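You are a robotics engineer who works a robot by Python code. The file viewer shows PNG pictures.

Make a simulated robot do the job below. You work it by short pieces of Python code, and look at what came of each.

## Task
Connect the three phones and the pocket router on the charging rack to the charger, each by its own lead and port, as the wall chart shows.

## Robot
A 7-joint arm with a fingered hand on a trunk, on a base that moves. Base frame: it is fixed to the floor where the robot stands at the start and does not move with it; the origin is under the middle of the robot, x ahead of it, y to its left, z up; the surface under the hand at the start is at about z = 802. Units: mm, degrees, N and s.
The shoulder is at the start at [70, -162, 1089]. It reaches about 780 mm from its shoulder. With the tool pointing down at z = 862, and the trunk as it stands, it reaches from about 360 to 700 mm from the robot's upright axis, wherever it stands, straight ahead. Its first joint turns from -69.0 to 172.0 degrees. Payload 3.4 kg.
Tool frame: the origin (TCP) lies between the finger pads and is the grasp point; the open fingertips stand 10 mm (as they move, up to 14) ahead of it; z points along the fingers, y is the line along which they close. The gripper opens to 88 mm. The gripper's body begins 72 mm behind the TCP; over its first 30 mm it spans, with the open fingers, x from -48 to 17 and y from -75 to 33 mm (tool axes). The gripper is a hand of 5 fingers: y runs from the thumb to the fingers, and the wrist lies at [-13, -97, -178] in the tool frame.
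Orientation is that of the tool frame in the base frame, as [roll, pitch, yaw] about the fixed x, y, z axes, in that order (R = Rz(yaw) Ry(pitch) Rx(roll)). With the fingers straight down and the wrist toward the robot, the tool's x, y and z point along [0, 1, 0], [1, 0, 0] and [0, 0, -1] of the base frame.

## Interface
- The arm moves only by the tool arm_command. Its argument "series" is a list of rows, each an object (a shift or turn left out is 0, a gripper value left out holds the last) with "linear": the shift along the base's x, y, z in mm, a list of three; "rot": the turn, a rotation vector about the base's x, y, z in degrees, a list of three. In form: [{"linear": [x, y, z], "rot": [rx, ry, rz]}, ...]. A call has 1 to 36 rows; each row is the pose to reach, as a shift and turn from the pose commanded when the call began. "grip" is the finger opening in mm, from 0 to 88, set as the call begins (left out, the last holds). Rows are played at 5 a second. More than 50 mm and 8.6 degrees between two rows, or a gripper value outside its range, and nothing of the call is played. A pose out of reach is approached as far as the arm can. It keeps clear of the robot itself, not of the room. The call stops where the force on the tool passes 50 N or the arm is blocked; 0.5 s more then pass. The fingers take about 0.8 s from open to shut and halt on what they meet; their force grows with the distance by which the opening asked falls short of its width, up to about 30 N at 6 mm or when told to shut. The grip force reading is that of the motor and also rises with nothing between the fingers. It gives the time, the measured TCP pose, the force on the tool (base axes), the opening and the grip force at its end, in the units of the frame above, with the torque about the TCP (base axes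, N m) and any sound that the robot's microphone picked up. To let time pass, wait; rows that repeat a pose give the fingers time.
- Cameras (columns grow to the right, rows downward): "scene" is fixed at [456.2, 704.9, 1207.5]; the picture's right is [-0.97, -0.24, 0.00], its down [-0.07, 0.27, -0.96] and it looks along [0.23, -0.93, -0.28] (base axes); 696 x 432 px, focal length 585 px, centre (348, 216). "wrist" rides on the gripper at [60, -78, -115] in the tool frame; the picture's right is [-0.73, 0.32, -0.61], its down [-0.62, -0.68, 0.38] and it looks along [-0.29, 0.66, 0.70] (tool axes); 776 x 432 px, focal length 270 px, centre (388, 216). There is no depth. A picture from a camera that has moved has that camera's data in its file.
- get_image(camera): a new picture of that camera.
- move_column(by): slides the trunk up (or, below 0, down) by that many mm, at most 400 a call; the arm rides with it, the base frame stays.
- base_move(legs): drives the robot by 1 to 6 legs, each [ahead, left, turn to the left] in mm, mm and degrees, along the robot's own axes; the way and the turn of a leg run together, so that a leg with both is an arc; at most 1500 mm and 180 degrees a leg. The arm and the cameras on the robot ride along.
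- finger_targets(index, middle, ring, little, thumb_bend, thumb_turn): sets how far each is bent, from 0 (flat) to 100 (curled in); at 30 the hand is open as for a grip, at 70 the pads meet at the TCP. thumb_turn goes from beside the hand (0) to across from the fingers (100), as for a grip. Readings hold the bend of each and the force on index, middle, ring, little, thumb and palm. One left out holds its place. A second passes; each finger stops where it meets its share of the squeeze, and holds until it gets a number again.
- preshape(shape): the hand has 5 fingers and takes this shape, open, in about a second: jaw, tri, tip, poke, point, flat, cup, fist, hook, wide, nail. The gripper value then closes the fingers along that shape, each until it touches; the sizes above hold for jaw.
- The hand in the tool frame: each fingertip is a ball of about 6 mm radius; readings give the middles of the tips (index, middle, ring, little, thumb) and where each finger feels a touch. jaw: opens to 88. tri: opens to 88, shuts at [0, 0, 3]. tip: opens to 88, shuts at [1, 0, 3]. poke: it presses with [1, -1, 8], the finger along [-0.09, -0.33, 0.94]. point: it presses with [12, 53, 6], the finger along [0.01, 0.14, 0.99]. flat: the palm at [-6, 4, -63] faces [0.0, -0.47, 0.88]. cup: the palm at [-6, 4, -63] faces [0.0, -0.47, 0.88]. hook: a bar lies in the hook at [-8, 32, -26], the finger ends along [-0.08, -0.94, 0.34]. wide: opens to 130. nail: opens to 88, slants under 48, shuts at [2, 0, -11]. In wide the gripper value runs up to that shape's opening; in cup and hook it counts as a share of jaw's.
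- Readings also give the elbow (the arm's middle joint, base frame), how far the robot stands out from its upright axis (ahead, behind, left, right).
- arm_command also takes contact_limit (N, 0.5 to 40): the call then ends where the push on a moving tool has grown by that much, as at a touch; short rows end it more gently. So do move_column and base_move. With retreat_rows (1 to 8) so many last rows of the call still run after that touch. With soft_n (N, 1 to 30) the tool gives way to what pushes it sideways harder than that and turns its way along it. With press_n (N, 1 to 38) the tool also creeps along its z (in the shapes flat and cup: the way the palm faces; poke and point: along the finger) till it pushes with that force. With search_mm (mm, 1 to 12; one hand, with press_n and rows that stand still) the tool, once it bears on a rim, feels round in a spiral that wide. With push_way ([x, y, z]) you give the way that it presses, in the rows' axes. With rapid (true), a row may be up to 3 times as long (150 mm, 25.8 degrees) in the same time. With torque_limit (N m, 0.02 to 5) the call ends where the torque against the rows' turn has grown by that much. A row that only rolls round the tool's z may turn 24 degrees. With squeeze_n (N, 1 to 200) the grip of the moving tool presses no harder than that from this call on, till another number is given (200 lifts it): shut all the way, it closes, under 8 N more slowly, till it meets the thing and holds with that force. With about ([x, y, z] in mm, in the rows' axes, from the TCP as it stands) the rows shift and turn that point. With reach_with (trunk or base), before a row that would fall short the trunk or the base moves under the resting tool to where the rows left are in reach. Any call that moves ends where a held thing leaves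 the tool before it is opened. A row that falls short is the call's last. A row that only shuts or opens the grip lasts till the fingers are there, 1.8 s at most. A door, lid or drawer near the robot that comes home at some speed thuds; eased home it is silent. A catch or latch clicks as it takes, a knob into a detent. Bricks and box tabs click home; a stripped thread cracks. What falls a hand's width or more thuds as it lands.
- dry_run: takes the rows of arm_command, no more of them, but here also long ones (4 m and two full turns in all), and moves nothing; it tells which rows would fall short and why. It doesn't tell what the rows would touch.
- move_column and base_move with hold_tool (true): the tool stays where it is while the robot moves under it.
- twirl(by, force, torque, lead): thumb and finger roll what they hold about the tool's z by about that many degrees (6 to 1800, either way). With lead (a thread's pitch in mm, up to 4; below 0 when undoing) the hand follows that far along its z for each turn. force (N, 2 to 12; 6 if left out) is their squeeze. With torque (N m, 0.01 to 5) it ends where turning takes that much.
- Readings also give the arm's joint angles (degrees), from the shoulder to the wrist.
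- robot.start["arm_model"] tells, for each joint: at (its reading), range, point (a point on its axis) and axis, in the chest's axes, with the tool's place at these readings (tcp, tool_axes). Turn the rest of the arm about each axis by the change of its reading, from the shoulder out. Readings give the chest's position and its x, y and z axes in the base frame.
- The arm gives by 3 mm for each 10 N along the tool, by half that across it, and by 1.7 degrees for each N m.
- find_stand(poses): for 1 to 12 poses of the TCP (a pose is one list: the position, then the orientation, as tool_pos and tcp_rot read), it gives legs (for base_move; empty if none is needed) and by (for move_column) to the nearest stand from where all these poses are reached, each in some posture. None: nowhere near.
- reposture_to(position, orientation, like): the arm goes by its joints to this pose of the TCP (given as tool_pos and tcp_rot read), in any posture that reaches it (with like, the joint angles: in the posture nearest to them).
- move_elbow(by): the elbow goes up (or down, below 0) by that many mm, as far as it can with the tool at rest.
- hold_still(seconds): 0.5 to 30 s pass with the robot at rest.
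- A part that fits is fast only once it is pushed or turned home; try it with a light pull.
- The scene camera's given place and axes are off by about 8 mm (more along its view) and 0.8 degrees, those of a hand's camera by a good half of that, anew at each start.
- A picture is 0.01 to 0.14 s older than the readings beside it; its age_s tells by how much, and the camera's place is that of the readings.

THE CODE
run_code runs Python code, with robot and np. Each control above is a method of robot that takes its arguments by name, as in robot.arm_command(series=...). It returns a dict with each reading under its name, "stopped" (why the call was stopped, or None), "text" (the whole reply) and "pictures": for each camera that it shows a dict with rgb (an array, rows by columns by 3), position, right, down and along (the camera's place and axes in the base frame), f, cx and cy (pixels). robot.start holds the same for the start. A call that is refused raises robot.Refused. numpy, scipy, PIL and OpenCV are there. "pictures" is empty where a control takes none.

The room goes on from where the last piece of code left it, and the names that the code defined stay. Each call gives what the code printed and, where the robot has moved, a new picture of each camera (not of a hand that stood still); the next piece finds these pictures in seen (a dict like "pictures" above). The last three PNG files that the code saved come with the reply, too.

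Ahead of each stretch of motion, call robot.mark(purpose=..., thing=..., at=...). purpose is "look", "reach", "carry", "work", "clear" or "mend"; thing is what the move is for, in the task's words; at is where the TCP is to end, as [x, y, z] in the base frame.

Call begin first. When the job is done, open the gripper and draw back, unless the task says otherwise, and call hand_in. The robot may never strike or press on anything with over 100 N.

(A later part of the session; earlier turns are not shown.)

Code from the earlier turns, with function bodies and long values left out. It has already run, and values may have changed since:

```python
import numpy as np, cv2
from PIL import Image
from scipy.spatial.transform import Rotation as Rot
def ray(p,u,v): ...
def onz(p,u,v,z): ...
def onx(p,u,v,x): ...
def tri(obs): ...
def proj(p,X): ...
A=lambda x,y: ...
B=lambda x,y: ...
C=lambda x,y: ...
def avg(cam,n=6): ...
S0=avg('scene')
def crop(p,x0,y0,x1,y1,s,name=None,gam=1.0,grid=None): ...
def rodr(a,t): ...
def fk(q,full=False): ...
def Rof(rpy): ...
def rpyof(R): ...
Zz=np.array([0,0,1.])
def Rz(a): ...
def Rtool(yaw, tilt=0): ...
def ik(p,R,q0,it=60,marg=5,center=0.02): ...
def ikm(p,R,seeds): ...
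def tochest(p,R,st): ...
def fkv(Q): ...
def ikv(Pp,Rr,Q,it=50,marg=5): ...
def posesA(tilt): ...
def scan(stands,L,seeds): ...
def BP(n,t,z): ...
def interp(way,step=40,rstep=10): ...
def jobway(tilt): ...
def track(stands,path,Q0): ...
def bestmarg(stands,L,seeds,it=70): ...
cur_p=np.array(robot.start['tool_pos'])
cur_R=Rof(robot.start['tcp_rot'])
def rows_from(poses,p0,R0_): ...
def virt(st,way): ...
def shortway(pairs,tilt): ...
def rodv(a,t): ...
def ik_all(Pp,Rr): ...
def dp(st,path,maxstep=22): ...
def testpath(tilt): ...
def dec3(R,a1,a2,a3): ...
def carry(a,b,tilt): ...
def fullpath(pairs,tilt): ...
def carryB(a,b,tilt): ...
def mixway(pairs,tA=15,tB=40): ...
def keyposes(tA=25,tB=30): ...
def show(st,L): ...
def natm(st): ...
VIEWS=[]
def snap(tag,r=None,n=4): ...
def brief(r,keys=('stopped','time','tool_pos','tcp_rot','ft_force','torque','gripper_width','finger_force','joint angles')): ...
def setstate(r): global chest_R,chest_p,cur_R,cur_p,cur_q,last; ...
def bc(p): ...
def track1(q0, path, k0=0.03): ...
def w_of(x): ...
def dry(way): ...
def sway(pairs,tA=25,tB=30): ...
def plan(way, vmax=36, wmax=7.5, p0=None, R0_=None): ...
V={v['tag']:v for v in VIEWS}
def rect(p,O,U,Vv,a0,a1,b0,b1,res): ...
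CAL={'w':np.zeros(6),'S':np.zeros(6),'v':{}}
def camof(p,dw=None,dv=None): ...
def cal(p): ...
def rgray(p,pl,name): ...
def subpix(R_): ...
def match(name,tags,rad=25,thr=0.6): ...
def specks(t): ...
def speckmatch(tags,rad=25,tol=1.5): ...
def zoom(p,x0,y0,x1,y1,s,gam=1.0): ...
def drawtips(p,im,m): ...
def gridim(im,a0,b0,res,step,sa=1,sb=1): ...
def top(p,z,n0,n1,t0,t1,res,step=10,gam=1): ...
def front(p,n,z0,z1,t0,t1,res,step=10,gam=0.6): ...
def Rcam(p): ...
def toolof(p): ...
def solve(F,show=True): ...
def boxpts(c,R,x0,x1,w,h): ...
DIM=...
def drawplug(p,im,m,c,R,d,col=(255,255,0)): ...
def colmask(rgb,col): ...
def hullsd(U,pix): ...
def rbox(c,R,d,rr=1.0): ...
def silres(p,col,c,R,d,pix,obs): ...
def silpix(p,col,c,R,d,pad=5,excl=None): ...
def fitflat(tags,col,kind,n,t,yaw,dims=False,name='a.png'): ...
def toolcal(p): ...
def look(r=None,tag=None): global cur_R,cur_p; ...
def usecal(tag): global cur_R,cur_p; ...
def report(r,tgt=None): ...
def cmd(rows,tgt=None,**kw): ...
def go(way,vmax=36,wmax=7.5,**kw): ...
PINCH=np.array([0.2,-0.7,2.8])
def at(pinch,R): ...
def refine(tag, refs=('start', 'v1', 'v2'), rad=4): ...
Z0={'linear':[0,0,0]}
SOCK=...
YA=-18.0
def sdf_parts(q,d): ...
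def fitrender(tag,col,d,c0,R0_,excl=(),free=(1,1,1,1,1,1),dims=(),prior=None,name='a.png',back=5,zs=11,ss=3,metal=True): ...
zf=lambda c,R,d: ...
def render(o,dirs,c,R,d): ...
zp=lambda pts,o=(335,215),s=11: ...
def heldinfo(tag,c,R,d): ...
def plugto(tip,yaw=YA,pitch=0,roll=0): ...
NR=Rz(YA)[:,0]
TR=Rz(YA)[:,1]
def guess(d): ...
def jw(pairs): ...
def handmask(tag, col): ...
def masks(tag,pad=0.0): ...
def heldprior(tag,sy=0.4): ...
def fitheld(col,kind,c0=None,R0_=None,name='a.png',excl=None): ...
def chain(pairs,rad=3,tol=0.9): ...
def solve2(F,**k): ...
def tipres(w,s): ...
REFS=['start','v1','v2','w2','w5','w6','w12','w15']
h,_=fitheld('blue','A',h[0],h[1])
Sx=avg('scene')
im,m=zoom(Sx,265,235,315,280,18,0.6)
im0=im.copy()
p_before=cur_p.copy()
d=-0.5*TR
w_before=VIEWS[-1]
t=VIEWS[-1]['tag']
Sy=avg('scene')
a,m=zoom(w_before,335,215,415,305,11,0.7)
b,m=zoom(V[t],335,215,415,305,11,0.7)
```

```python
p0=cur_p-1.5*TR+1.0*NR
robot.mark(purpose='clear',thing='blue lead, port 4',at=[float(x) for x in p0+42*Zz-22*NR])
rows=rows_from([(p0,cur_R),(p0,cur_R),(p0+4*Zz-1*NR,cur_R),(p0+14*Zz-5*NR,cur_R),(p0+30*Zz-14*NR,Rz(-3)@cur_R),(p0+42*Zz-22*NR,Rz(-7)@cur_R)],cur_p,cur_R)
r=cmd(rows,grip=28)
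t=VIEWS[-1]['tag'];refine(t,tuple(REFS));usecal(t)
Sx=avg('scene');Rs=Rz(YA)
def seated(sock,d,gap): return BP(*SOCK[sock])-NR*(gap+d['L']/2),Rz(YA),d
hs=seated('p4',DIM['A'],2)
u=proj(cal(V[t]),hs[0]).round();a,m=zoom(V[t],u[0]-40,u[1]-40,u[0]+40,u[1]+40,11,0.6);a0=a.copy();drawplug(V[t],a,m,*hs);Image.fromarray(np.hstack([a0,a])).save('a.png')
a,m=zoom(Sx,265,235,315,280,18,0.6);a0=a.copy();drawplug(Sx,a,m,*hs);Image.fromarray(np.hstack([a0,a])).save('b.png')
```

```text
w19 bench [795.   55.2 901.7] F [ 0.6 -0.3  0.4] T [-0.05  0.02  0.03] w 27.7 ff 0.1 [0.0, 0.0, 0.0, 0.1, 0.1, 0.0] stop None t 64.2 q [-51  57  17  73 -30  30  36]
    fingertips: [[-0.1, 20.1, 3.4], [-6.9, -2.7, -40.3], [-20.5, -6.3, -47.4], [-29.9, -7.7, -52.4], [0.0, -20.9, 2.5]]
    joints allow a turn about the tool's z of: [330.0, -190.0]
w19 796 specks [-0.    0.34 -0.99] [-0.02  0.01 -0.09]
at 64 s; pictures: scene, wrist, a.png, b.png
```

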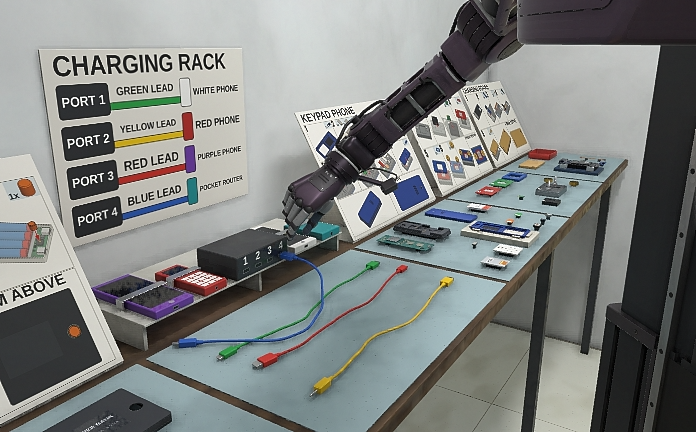

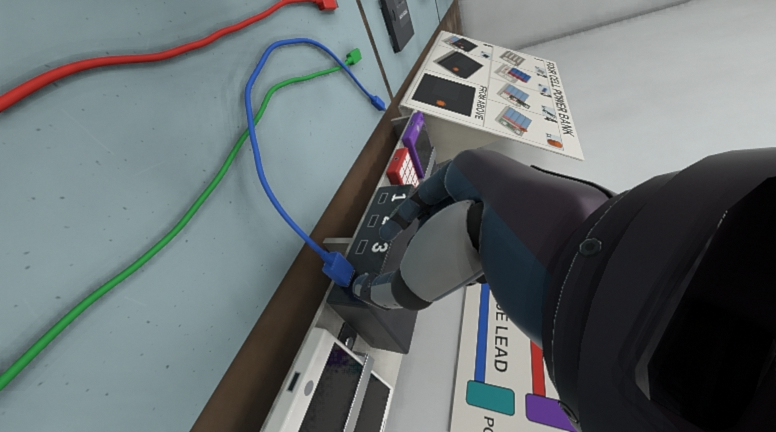

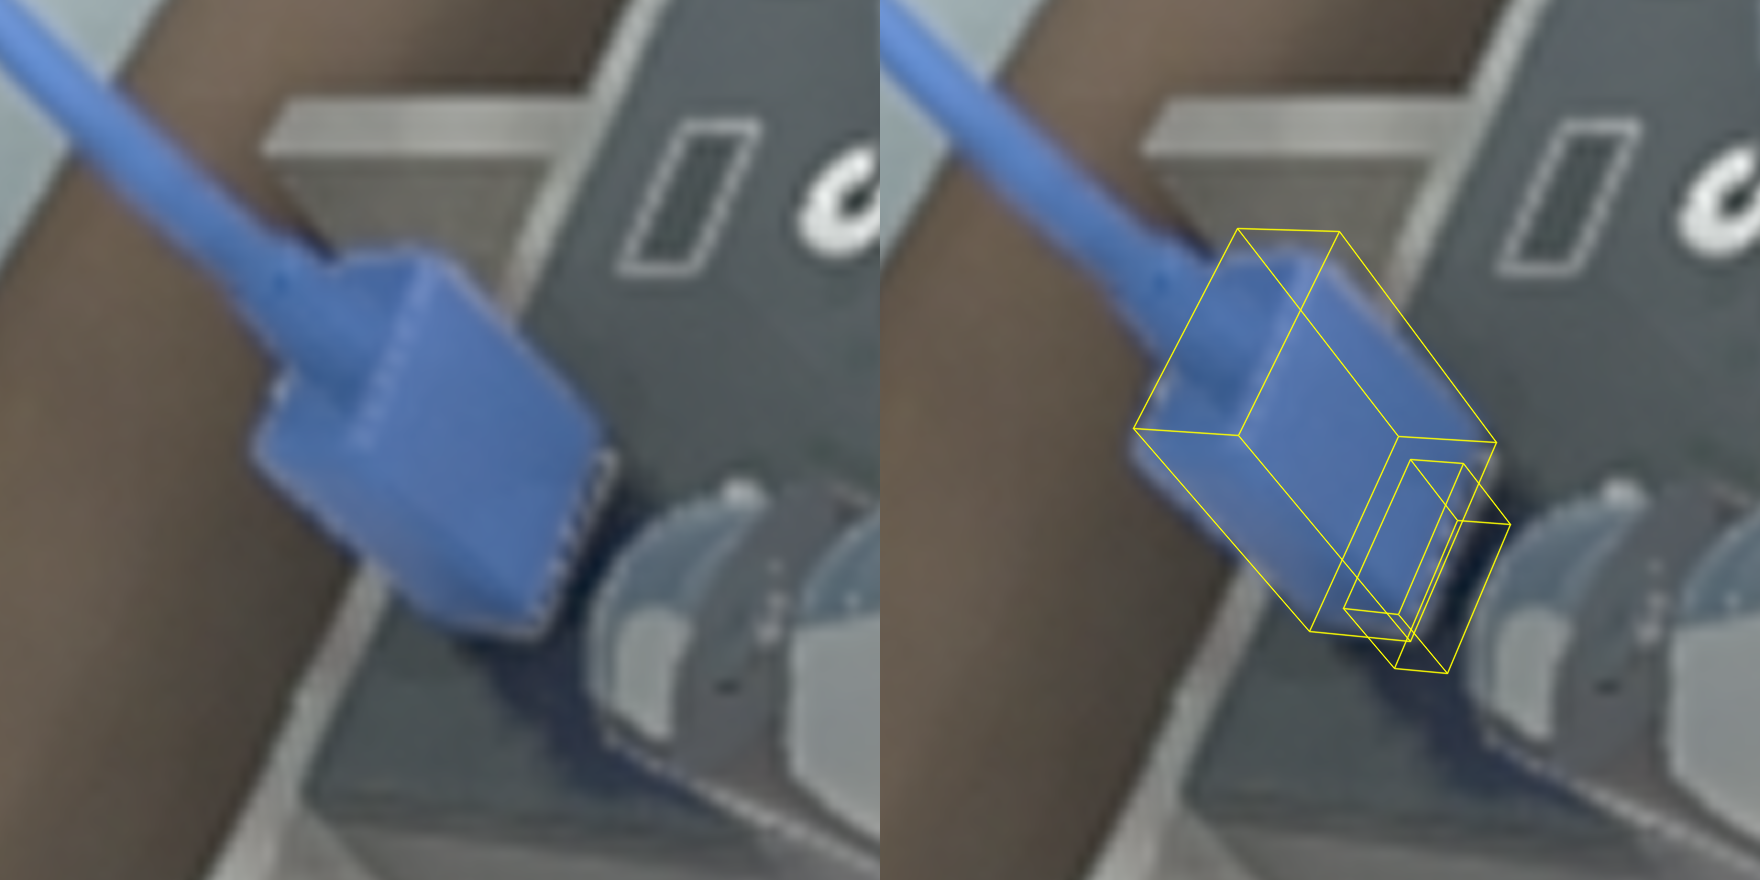

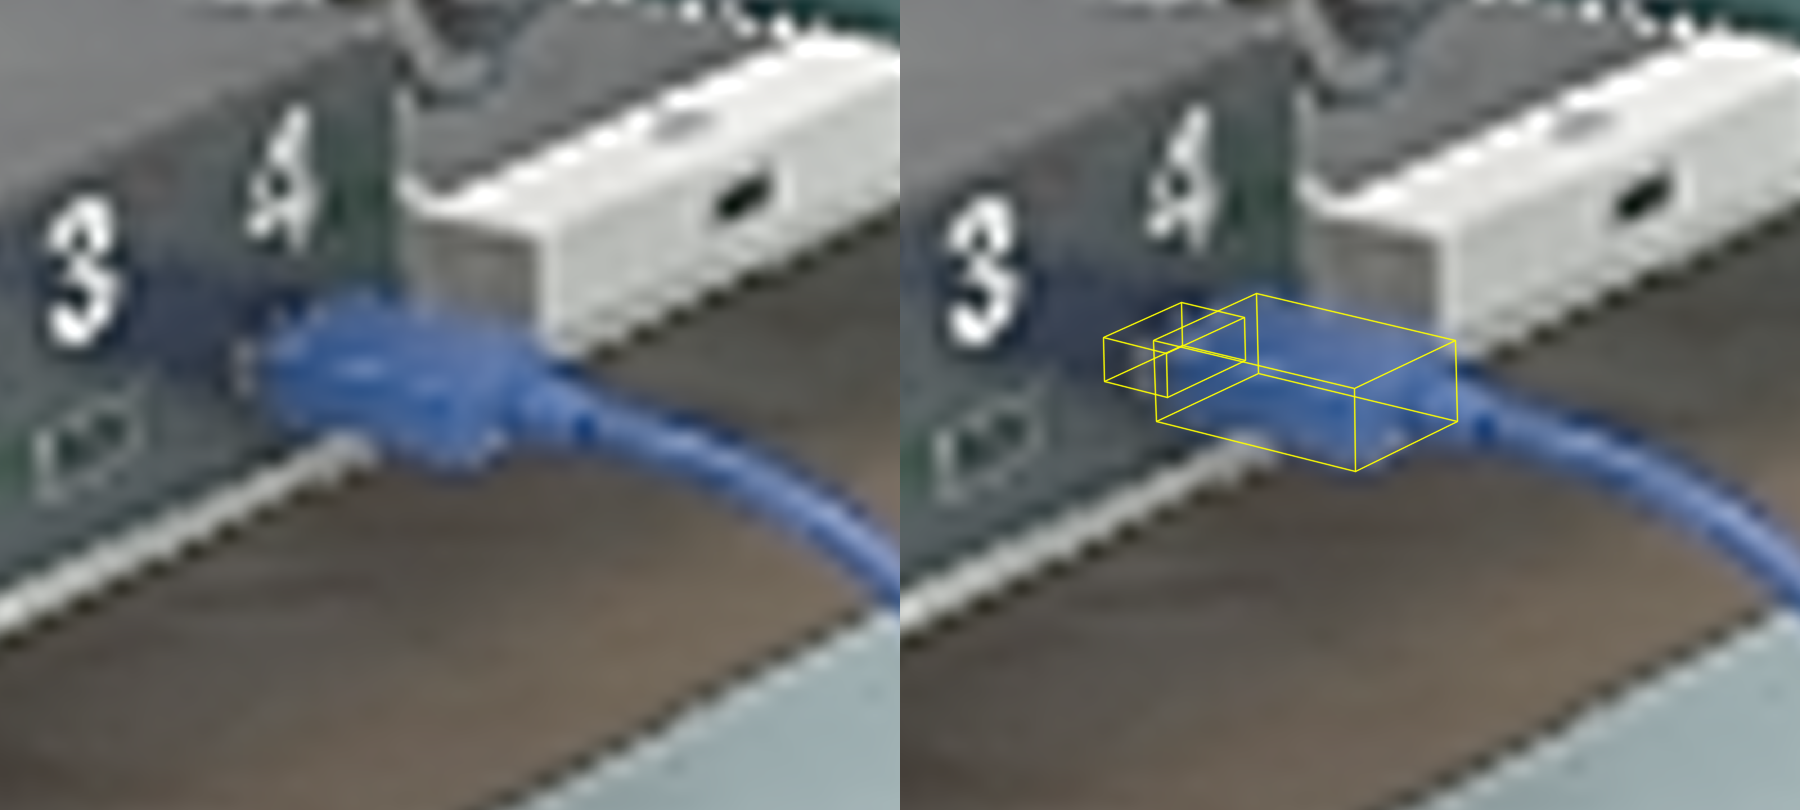

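```python
def axprior(sock,s=0.25):
    sp=BP(*SOCK[sock])
    def f(c,R,d):
        k=((sp-c)@NR)/(R[:,0]@NR);e=c+k*R[:,0]-sp;return np.array([e@TR,e[2]])/s
    return f
def seatinfo(sock,c,R,d):
    e=Rot.from_matrix(Rz(YA).T@R).as_euler('xyz',degrees=True);fr=c+R[:,0]*d['L']/2
    print(sock,'gap',round((BP(*SOCK[sock])-fr)@NR,2),'front',bc(fr).round(1),'roll,pitch,yaw',e.round(1))
Image.fromarray(np.vstack([front(V[x],832.7,838,882,-30,170,0.13,10,0.5) for x in('w19','w5','v1')])).save('b.png')
h=fitrender('w19','blue',DIM['A'],hs[0],hs[1],prior=axprior('p4'),name='a.png',zs=11);seatinfo('p4',*h)
a,m=zoom(Sx,265,235,315,280,18,0.6);a0=a.copy();drawplug(Sx,a,m,*h);Image.fromarray(np.hstack([a0,a])).save('c.png')
```

```text
w19 fit [-1.04 -1.09  0.52  1.95 -0.87  5.48] sd [0.13 0.08 0.11 0.54 0.28 0.19] cost 1300 1473
p4 gap 3.1 front [829.4  58.5 855.9] roll,pitch,yaw [ 1.9 -1.   5.5]
at 64 s; pictures: b.png, a.png, c.png
```

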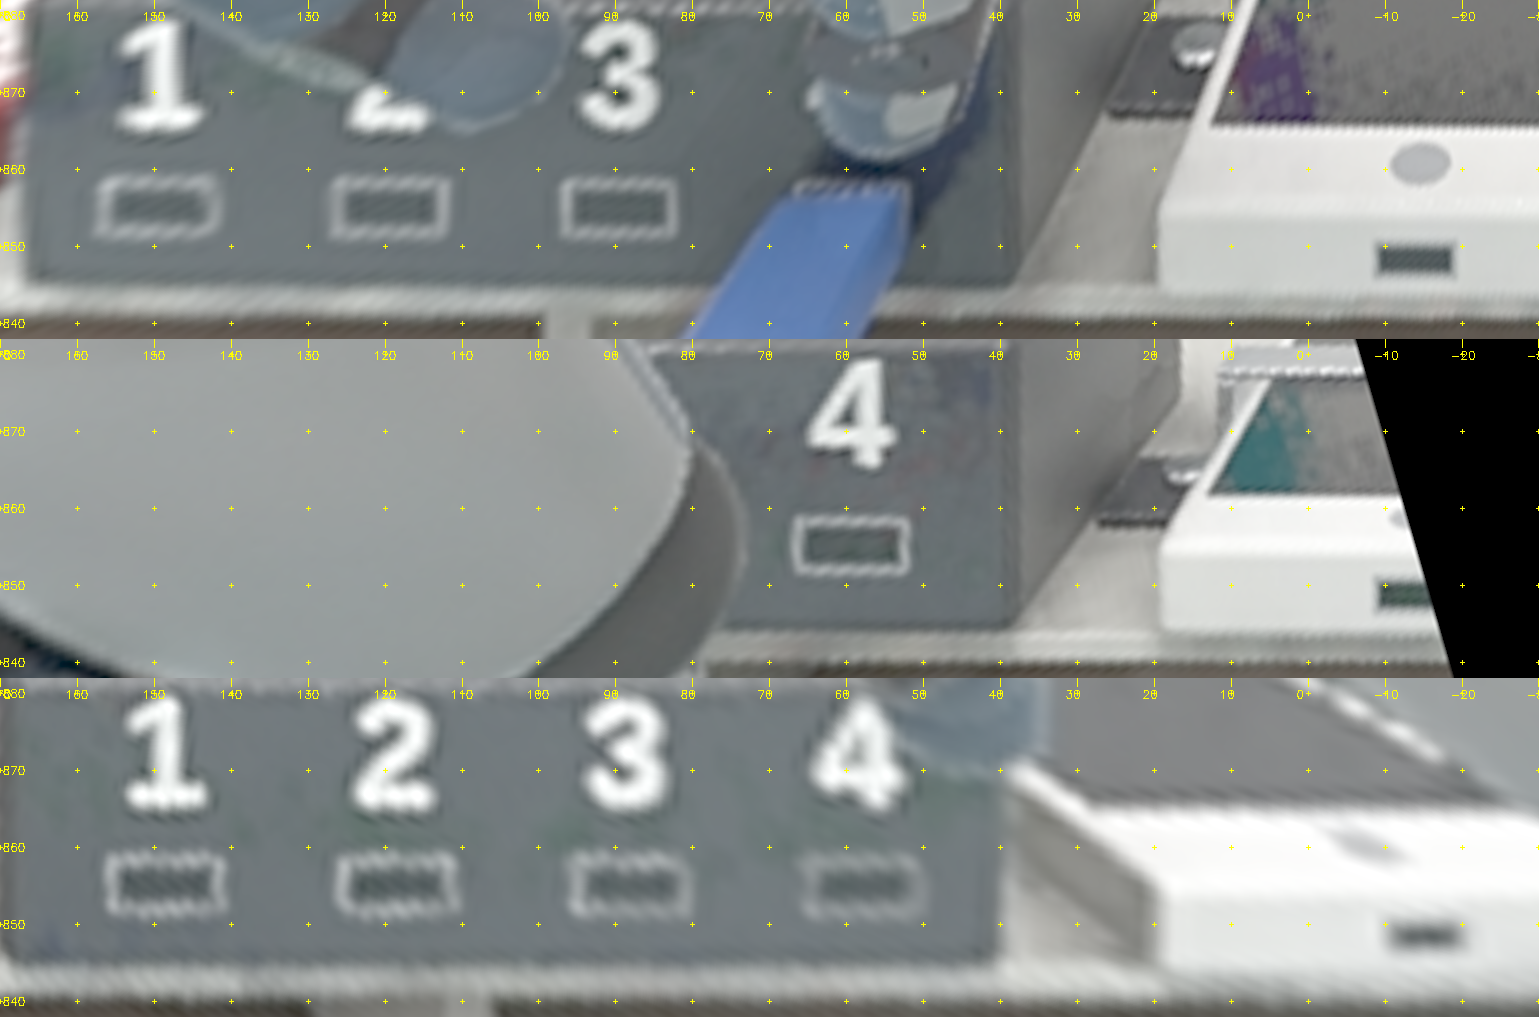

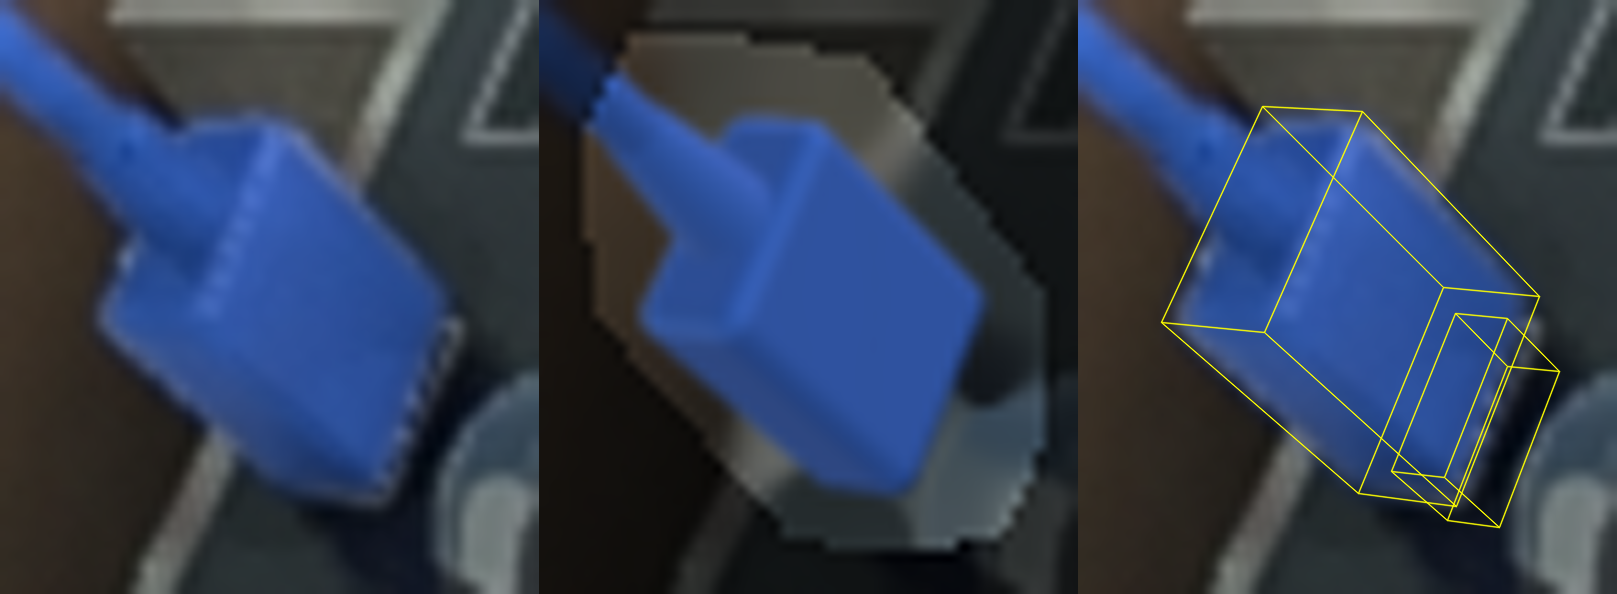

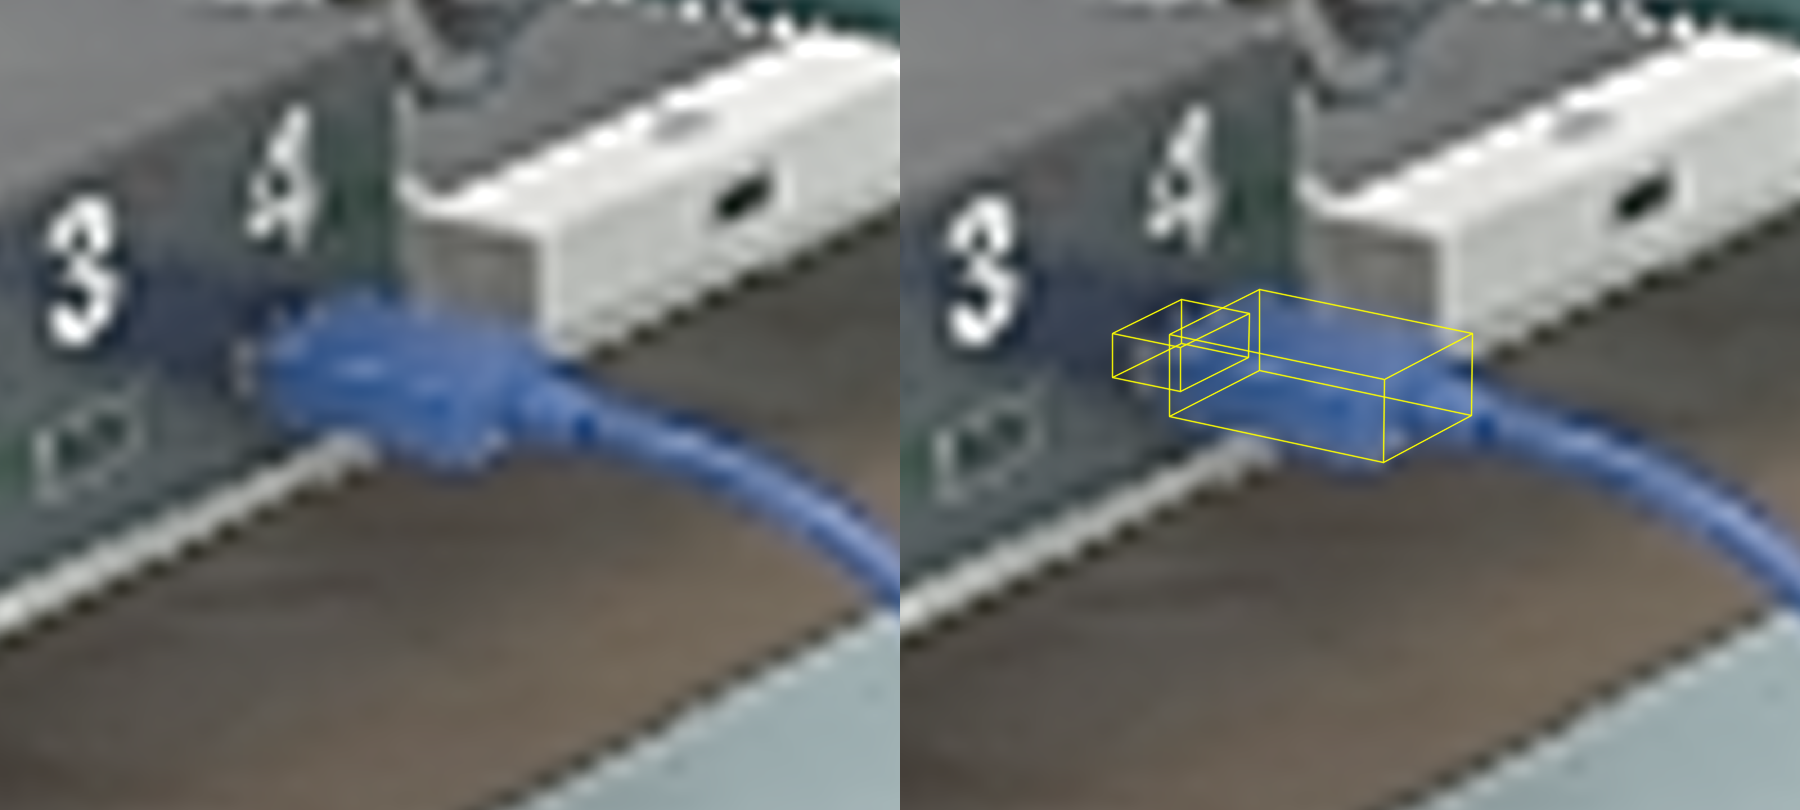

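```python
SOCK.update(p4=[831.6,58.9,855.6],p3=[831.7,89.0,855.6],p2=[831.9,119.1,855.6],p1=[832.0,149.2,855.6])
print(bc(onz(cal(V['w19']),377,102,807)),bc(onz(cal(Sx),187,342,807)))
Image.fromarray(np.hstack([top(x,808,740,850,250,350,0.16,10) for x in(V['w19'],Sx)])).save('a.png')
Rg=Rtool(22,25);g=BP(806,300,809)
way=[at(BP(765,160,910),Rtool(92,-3)),at(g+52*Zz-14*Rz(22)[:,0],Rg)]
rows=plan(way,36,7.8);print(len(rows));print(robot.dry_run(series=rows+rows_from([at(g,Rg),at(BP(765,170,885),Rtool(-5,25)),at(BP(765,-40,885),Rtool(-18,25)),at(BP(780,-99,852),Rtool(-18,25)),at(BP(822,-99,852),Rtool(-18,25))],cur_p,cur_R))['text'])
```

```text
[798.56 307.67 807.  ] [805.6  304.61 807.  ]
21
every row is in reach
fingertips at the last pose, as now bent (base frame): [[744.0, -366.0, 851.0], [728.0, -337.0, 887.0], [714.0, -329.0, 888.0], [705.0, -325.0, 888.0], [757.0, -327.0, 851.0]]
at 64 s; pictures: scene, wrist, a.png
```

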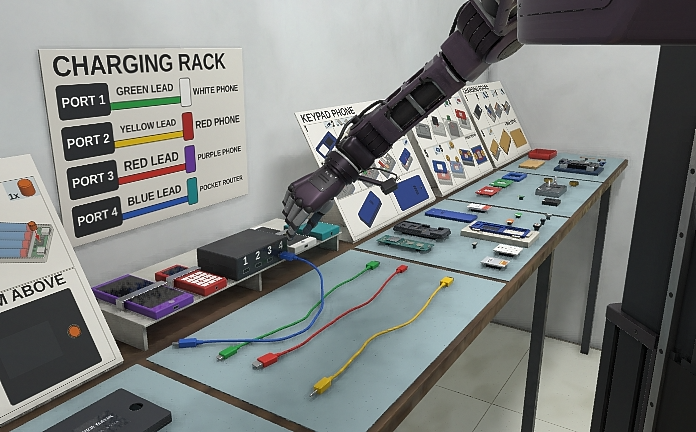

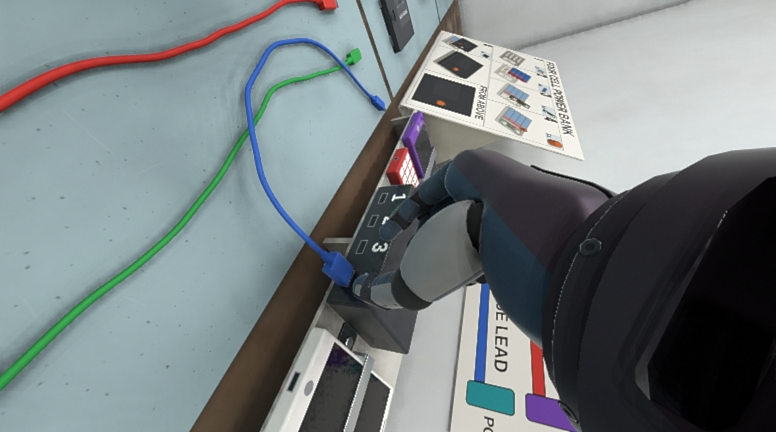

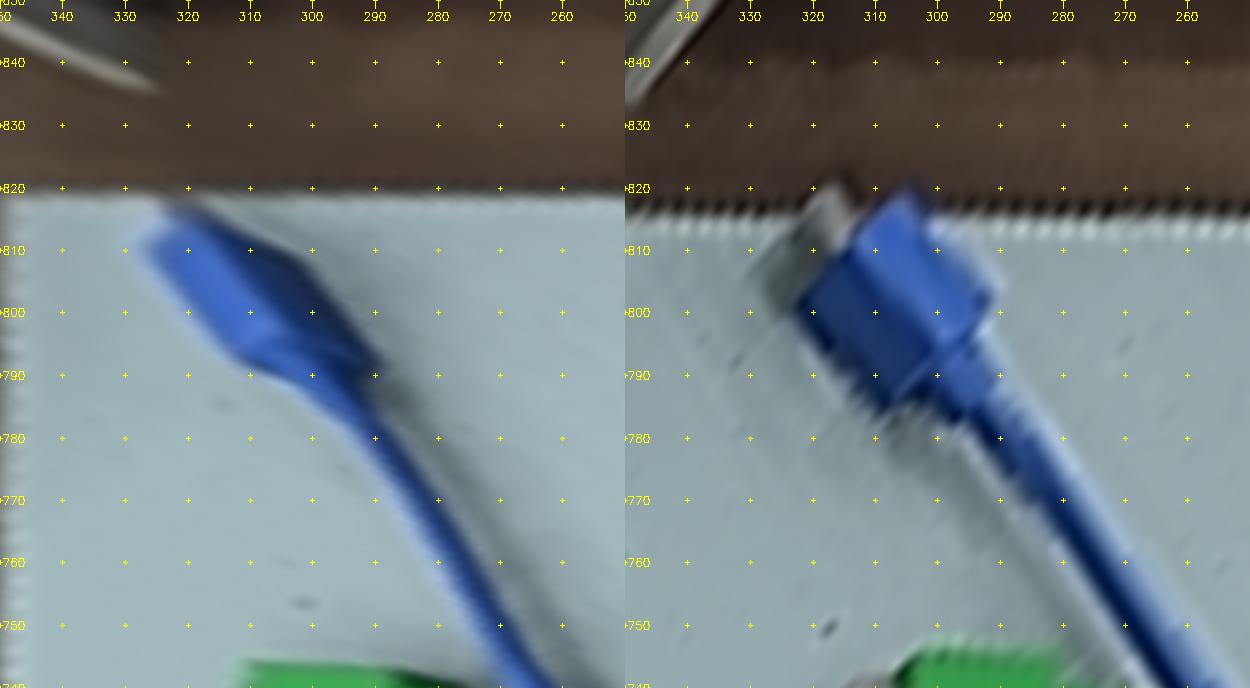

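```python
Rg=Rtool(22,25);g=BP(802,305,809)
robot.mark(purpose='reach',thing='blue lead, round plug',at=[float(x) for x in at(g,Rg)[0]])
r=go([at(BP(760,160,910),Rtool(92,-3)),at(g+42*Zz-14*Rz(22)[:,0],Rg)],36,7.8)
t=VIEWS[-1]['tag'];refine(t,tuple(REFS+['w19','col']));usecal(t)
Image.fromarray(top(V[t],810,760,850,260,350,0.1,10)).save('a.png')
```

```text
w20 err [-2.2  0.3 -0.3] [ 0.1  0.2 -0.1] bench [788.4 295.  853.1] F [-0.1  0.7  0. ] T [ 0.04 -0.02 -0.02] w 27.7 ff 0.0 [0.0, 0.0, 0.0, 0.0, 0.1, 0.1] stop None t 68.9 q [ -6  20  -3  90 -23 -70 117]
    fingertips: [[-0.1, 20.1, 3.4], [-6.9, -2.7, -40.3], [-20.5, -6.3, -47.4], [-29.9, -7.7, -52.4], [0.0, -20.9, 2.5]]
    joints allow a turn about the tool's z of: [180.0, -350.0]
w20 29 specks [ 0.01 -0.32 -0.34] [ 0.   -0.    0.11]
at 69 s; pictures: scene, wrist, a.png
```

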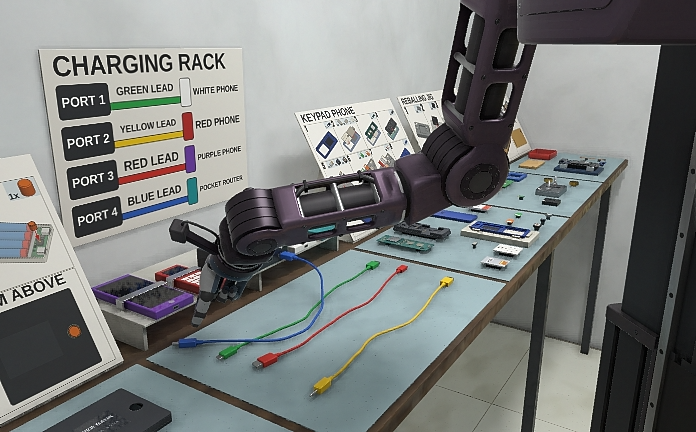

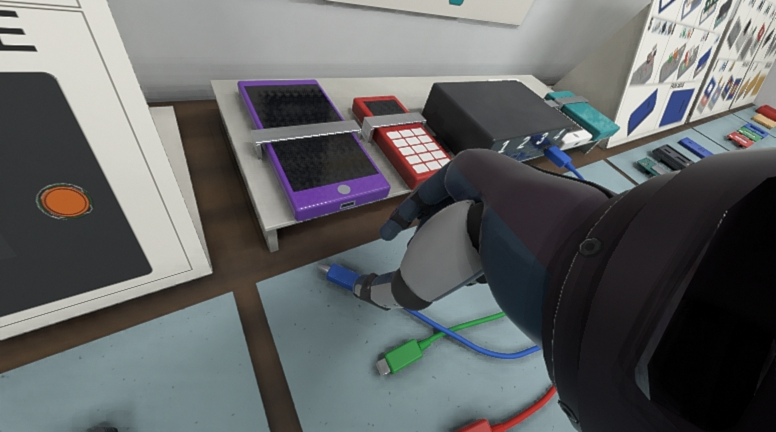

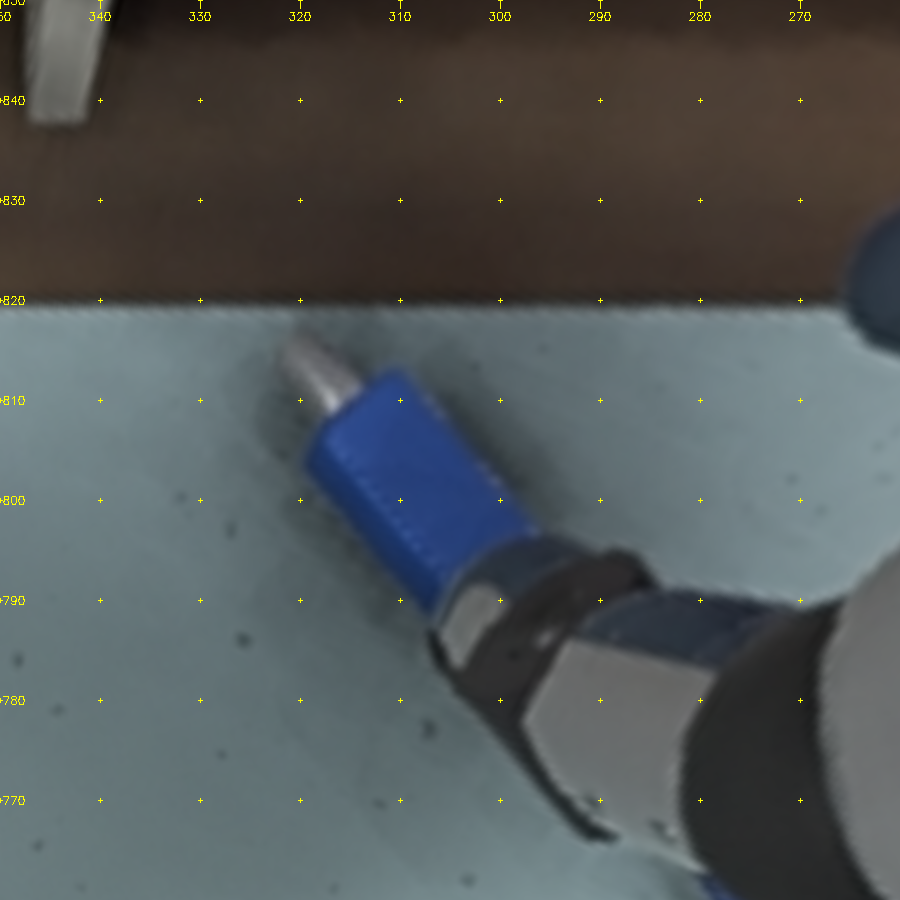

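```python
DIM['B']=dict(L=24.2,W=10.5,H=10,l=8,w=5,h=5,rr=1.8,r0=3.2,r1=2.0,sl=10.,rc=1.75,round=True)
th_open=[(351,292),(353,280),(362,274),(370,271),(385,273),(420,260),(420,330),(351,330)]
zf=lambda c,R,d:np.array([(c[2]-d['H']/2-CAL['mat'][0])/0.1])
bb=fitrender('w20','blue',DIM['B'],BP(800,306,807.7),Rz(21),excl=[th_open],free=(1,1,1,0,0,1),dims=('W','H'),prior=zf,name='a.png',zs=11)
print(bc(bb[0]),rpyof(bb[1]))
Image.fromarray(np.vstack([front(x,833,838,862,190,335,0.1,10,0.6) for x in(V['w20'],V['w19'],V['v1'],S0)])).save('b.png')
a,m=zoom(Sx,160,325,215,360,18,0.7);drawplug(Sx,a,m,*bb);Image.fromarray(a).save('c.png')
```

```text
w20 fit [ 1.21  0.28 -0.45  1.44 11.21  9.08] sd [0.08 0.1  0.13 0.34 0.14 0.2 ] cost 453 1049
[800.76 306.98 807.25] [ 0.    0.   22.44]
at 69 s; pictures: b.png, c.png
```

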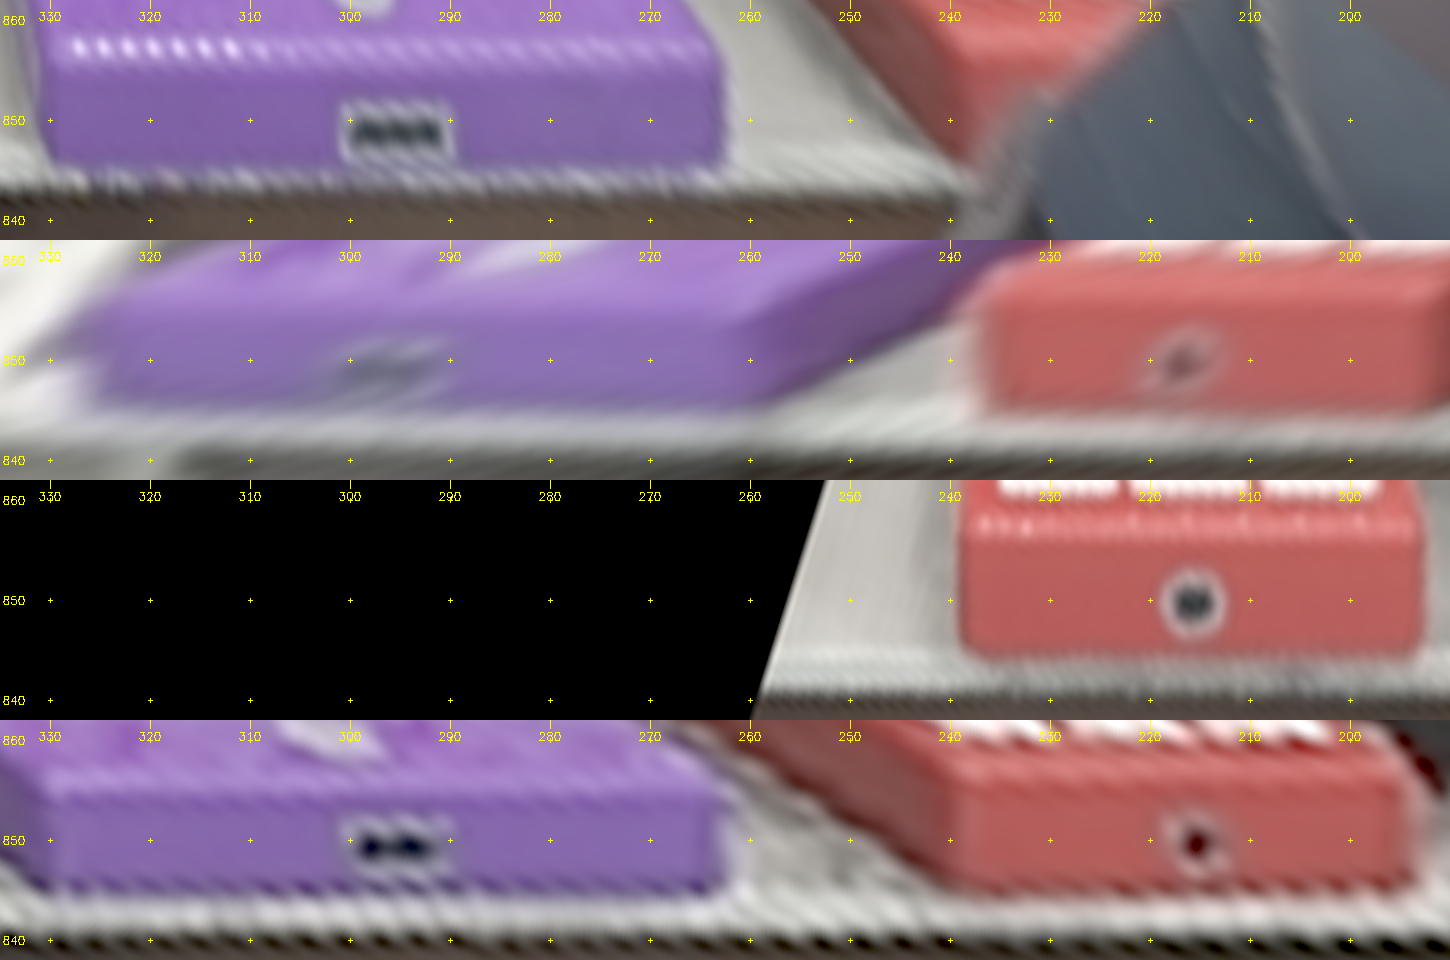

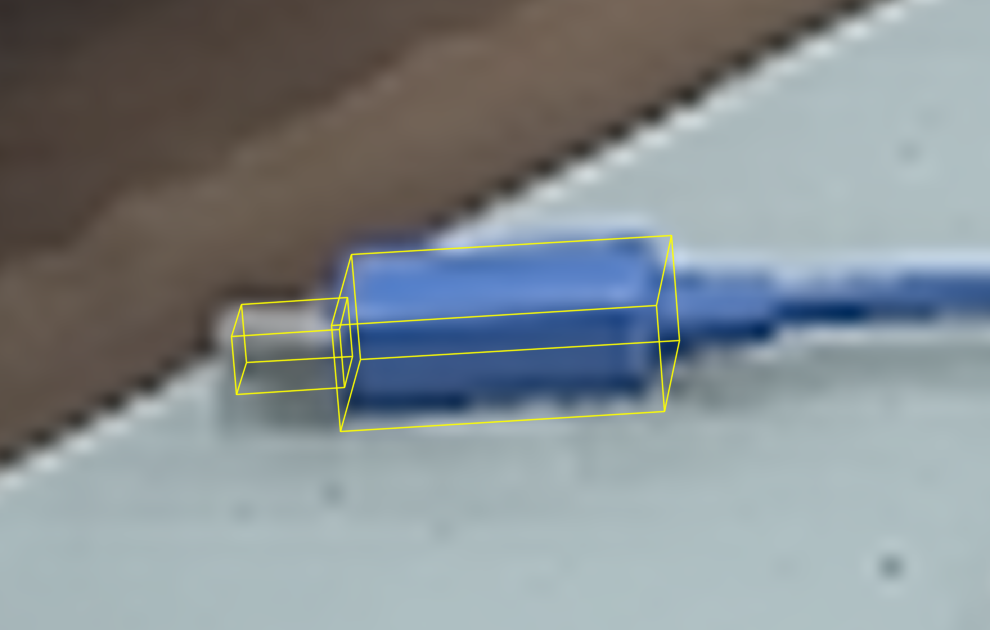

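```python
SOCK.update(purple=[833.0,295.6,849.1],redph=[832.7,215.7,849.8])
DIM['B'].update(W=11.0,H=9.6,l=8.3,w=4.8,h=4.8)
def grasp(c,yaw,mode,tilt,back=3.0,opening=24,via=()):
    ax=Rz(yaw)[:,0];Rg=Rtool(yaw,tilt) if mode=='A' else Rtool(yaw+180,-tilt)
    g=np.r_[c[:2],CAL['mat'][0]+7.6]-back*ax
    r=go(list(via)+[at(g+22*Zz-1*ax,Rg),at(g+6*Zz,Rg)],vmax=20,wmax=6,grip=opening)
    t=VIEWS[-1]['tag'];refine(t,tuple(REFS));usecal(t)
    r=go([at(g-1.5*Zz,Rg)],vmax=4,contact_limit=2.0)
    t=VIEWS[-1]['tag'];refine(t,tuple(REFS));usecal(t);print('pinch',bc(cur_p+cur_R@PINCH),'want',bc(g))
    return g,Rg
REFS=['start','v1','v2','w2','w5','w12','w19','w20']
g,Rg=grasp(BP(801.2,306.9,0),22.4,'A',25)
t=VIEWS[-1]['tag'];im,m=zoom(V[t],320,200,430,320,8,0.6);drawtips(V[t],im,m);drawplug(V[t],im,m,*bb);Image.fromarray(im).save('a.png')
```

```text
w21 err [ 0.5 -0.1 -0.6] [ 0.   0.3 -0.3] bench [798.8 303.5 818.2] F [ 0.6 -0.5  0.5] T [-0.   -0.03  0.02] w 22.6 ff 0.1 [0.0, 0.1, 0.1, 0.0, 0.1, 0.1] stop None t 70.1 q [ -2  19  -5  79 -26 -64 121]
    fingertips: [[-0.3, 16.3, 2.6], [-6.9, -3.2, -38.8], [-21.2, -5.9, -46.0], [-30.7, -6.8, -51.6], [-0.5, -19.0, 2.6]]
    joints allow a turn about the tool's z of: [190.0, -80.0]
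w21 85 specks [-0.08 -0.53  1.31] [ 0.04 -0.05  0.01]
w22 err [-0.4 -0.3  2.4] [-0.1 -0.2  0.1] bench [797.9 303.2 813.7] F [-0.2  0.   0.8] T [ 0.01  0.08 -0.01] w 22.8 ff 0.1 [0.0, 0.1, 0.0, 0.0, 1.1, 0.1] stop stopped in row 4: the force on the tool changed by as much as was asked; the commanded pose now lies on the row's line, as far along as the tool got t 71.5 q [ -2  19  -6  77 -27 -62 122]
    fingertips: [[-0.3, 16.3, 2.6], [-6.9, -3.2, -38.8], [-21.2, -5.9, -46.0], [-30.7, -6.8, -51.6], [-0.3, -19.3, 1.7]]
    touch: [-, -, -, -, [-5.1, -20.1, 9.2]]
    joints allow a turn about the tool's z of: [190.0, -80.0]
    stopped in row 4: the force on the tool changed by as much as was asked; the commanded pose now lies on the row's line, as far along as the tool got
w22 72 specks [ 0.38  0.04 -0.1 ] [ 0.03 -0.06  0.12]
pinch [799.12 304.89 811.09] want [798.91 304.97 810.34]
at 72 s; pictures: scene, wrist, a.png
```

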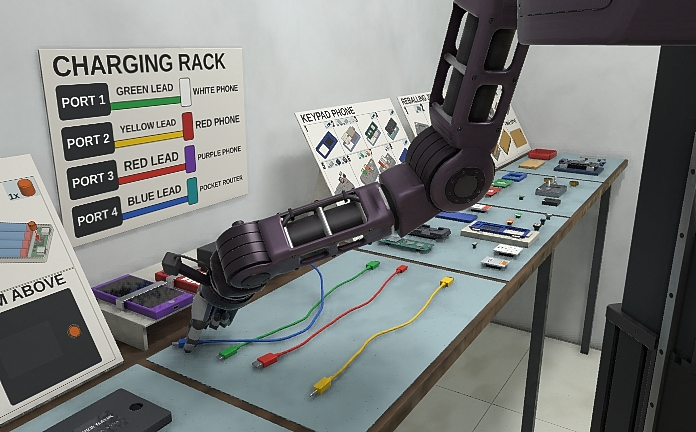

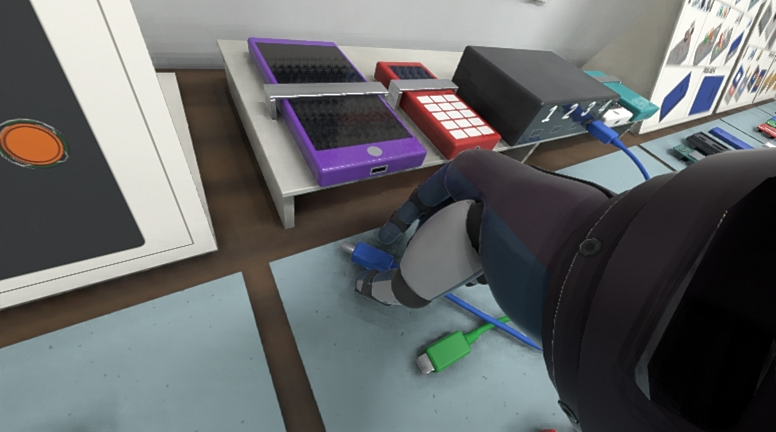

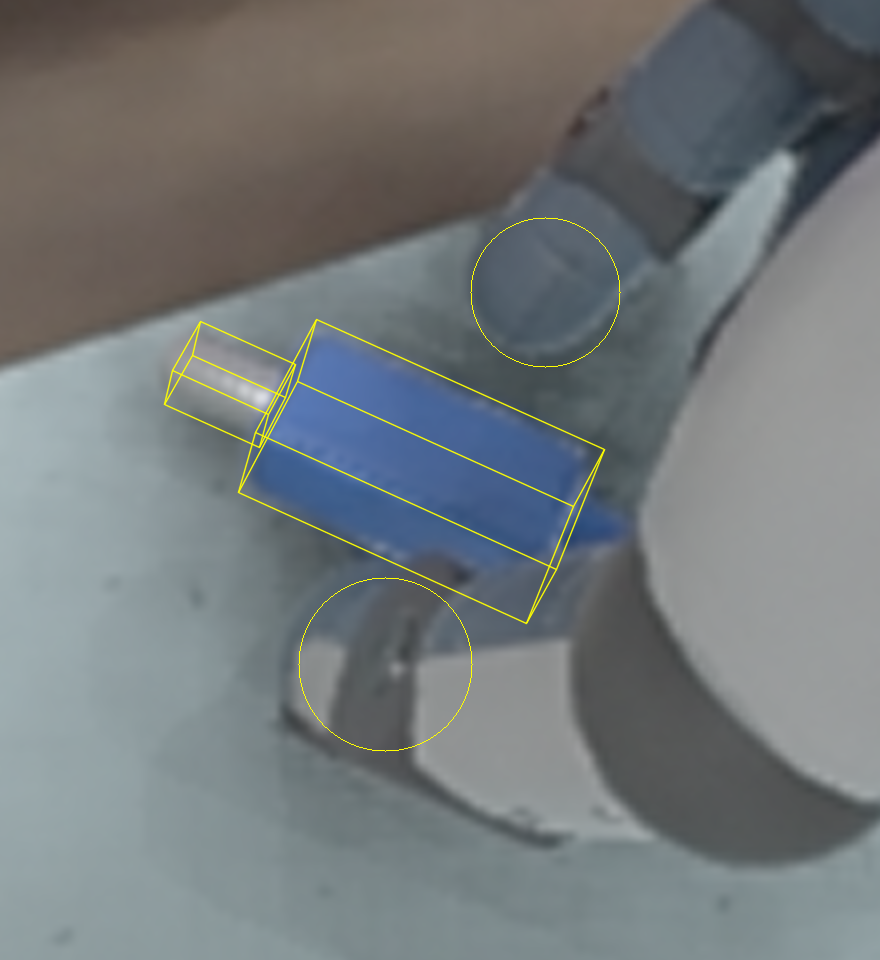

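```python
r=cmd([Z0]*3,grip=0,squeeze_n=8)
t=VIEWS[-1]['tag'];refine(t,tuple(REFS+['w22']));usecal(t);im,m=zoom(V[t],320,200,430,320,8,0.6);drawtips(V[t],im,m);drawplug(V[t],im,m,*bb);Image.fromarray(im).save('a.png')
```

```text
w23 bench [797.9 303.3 813.4] F [ 0.1  0.  -0.3] T [-0.02  0.03 -0.02] w 7.6 ff 4.0 [3.5, 0.0, 0.0, 0.1, 4.0, 0.0] stop None t 73.2 q [ -2  19  -6  77 -27 -62 122]
    mean force: [0.0, 0.45, 0.93]
    fingertips: [[1.4, 7.6, 2.9], [-7.6, -1.6, -45.3], [-20.7, -6.0, -51.2], [-29.6, -6.0, -55.8], [-0.1, -11.8, 2.2]]
    touch: [[1.8, 3.9, 2.9], -, -, -, [0.1, -7.4, 2.7]]
    joints allow a turn about the tool's z of: [190.0, -80.0]
w23 179 specks [ 0.34  0.2  -0.07] [-0.02 -0.05  0.11]
at 73 s; pictures: scene, wrist, a.png
```

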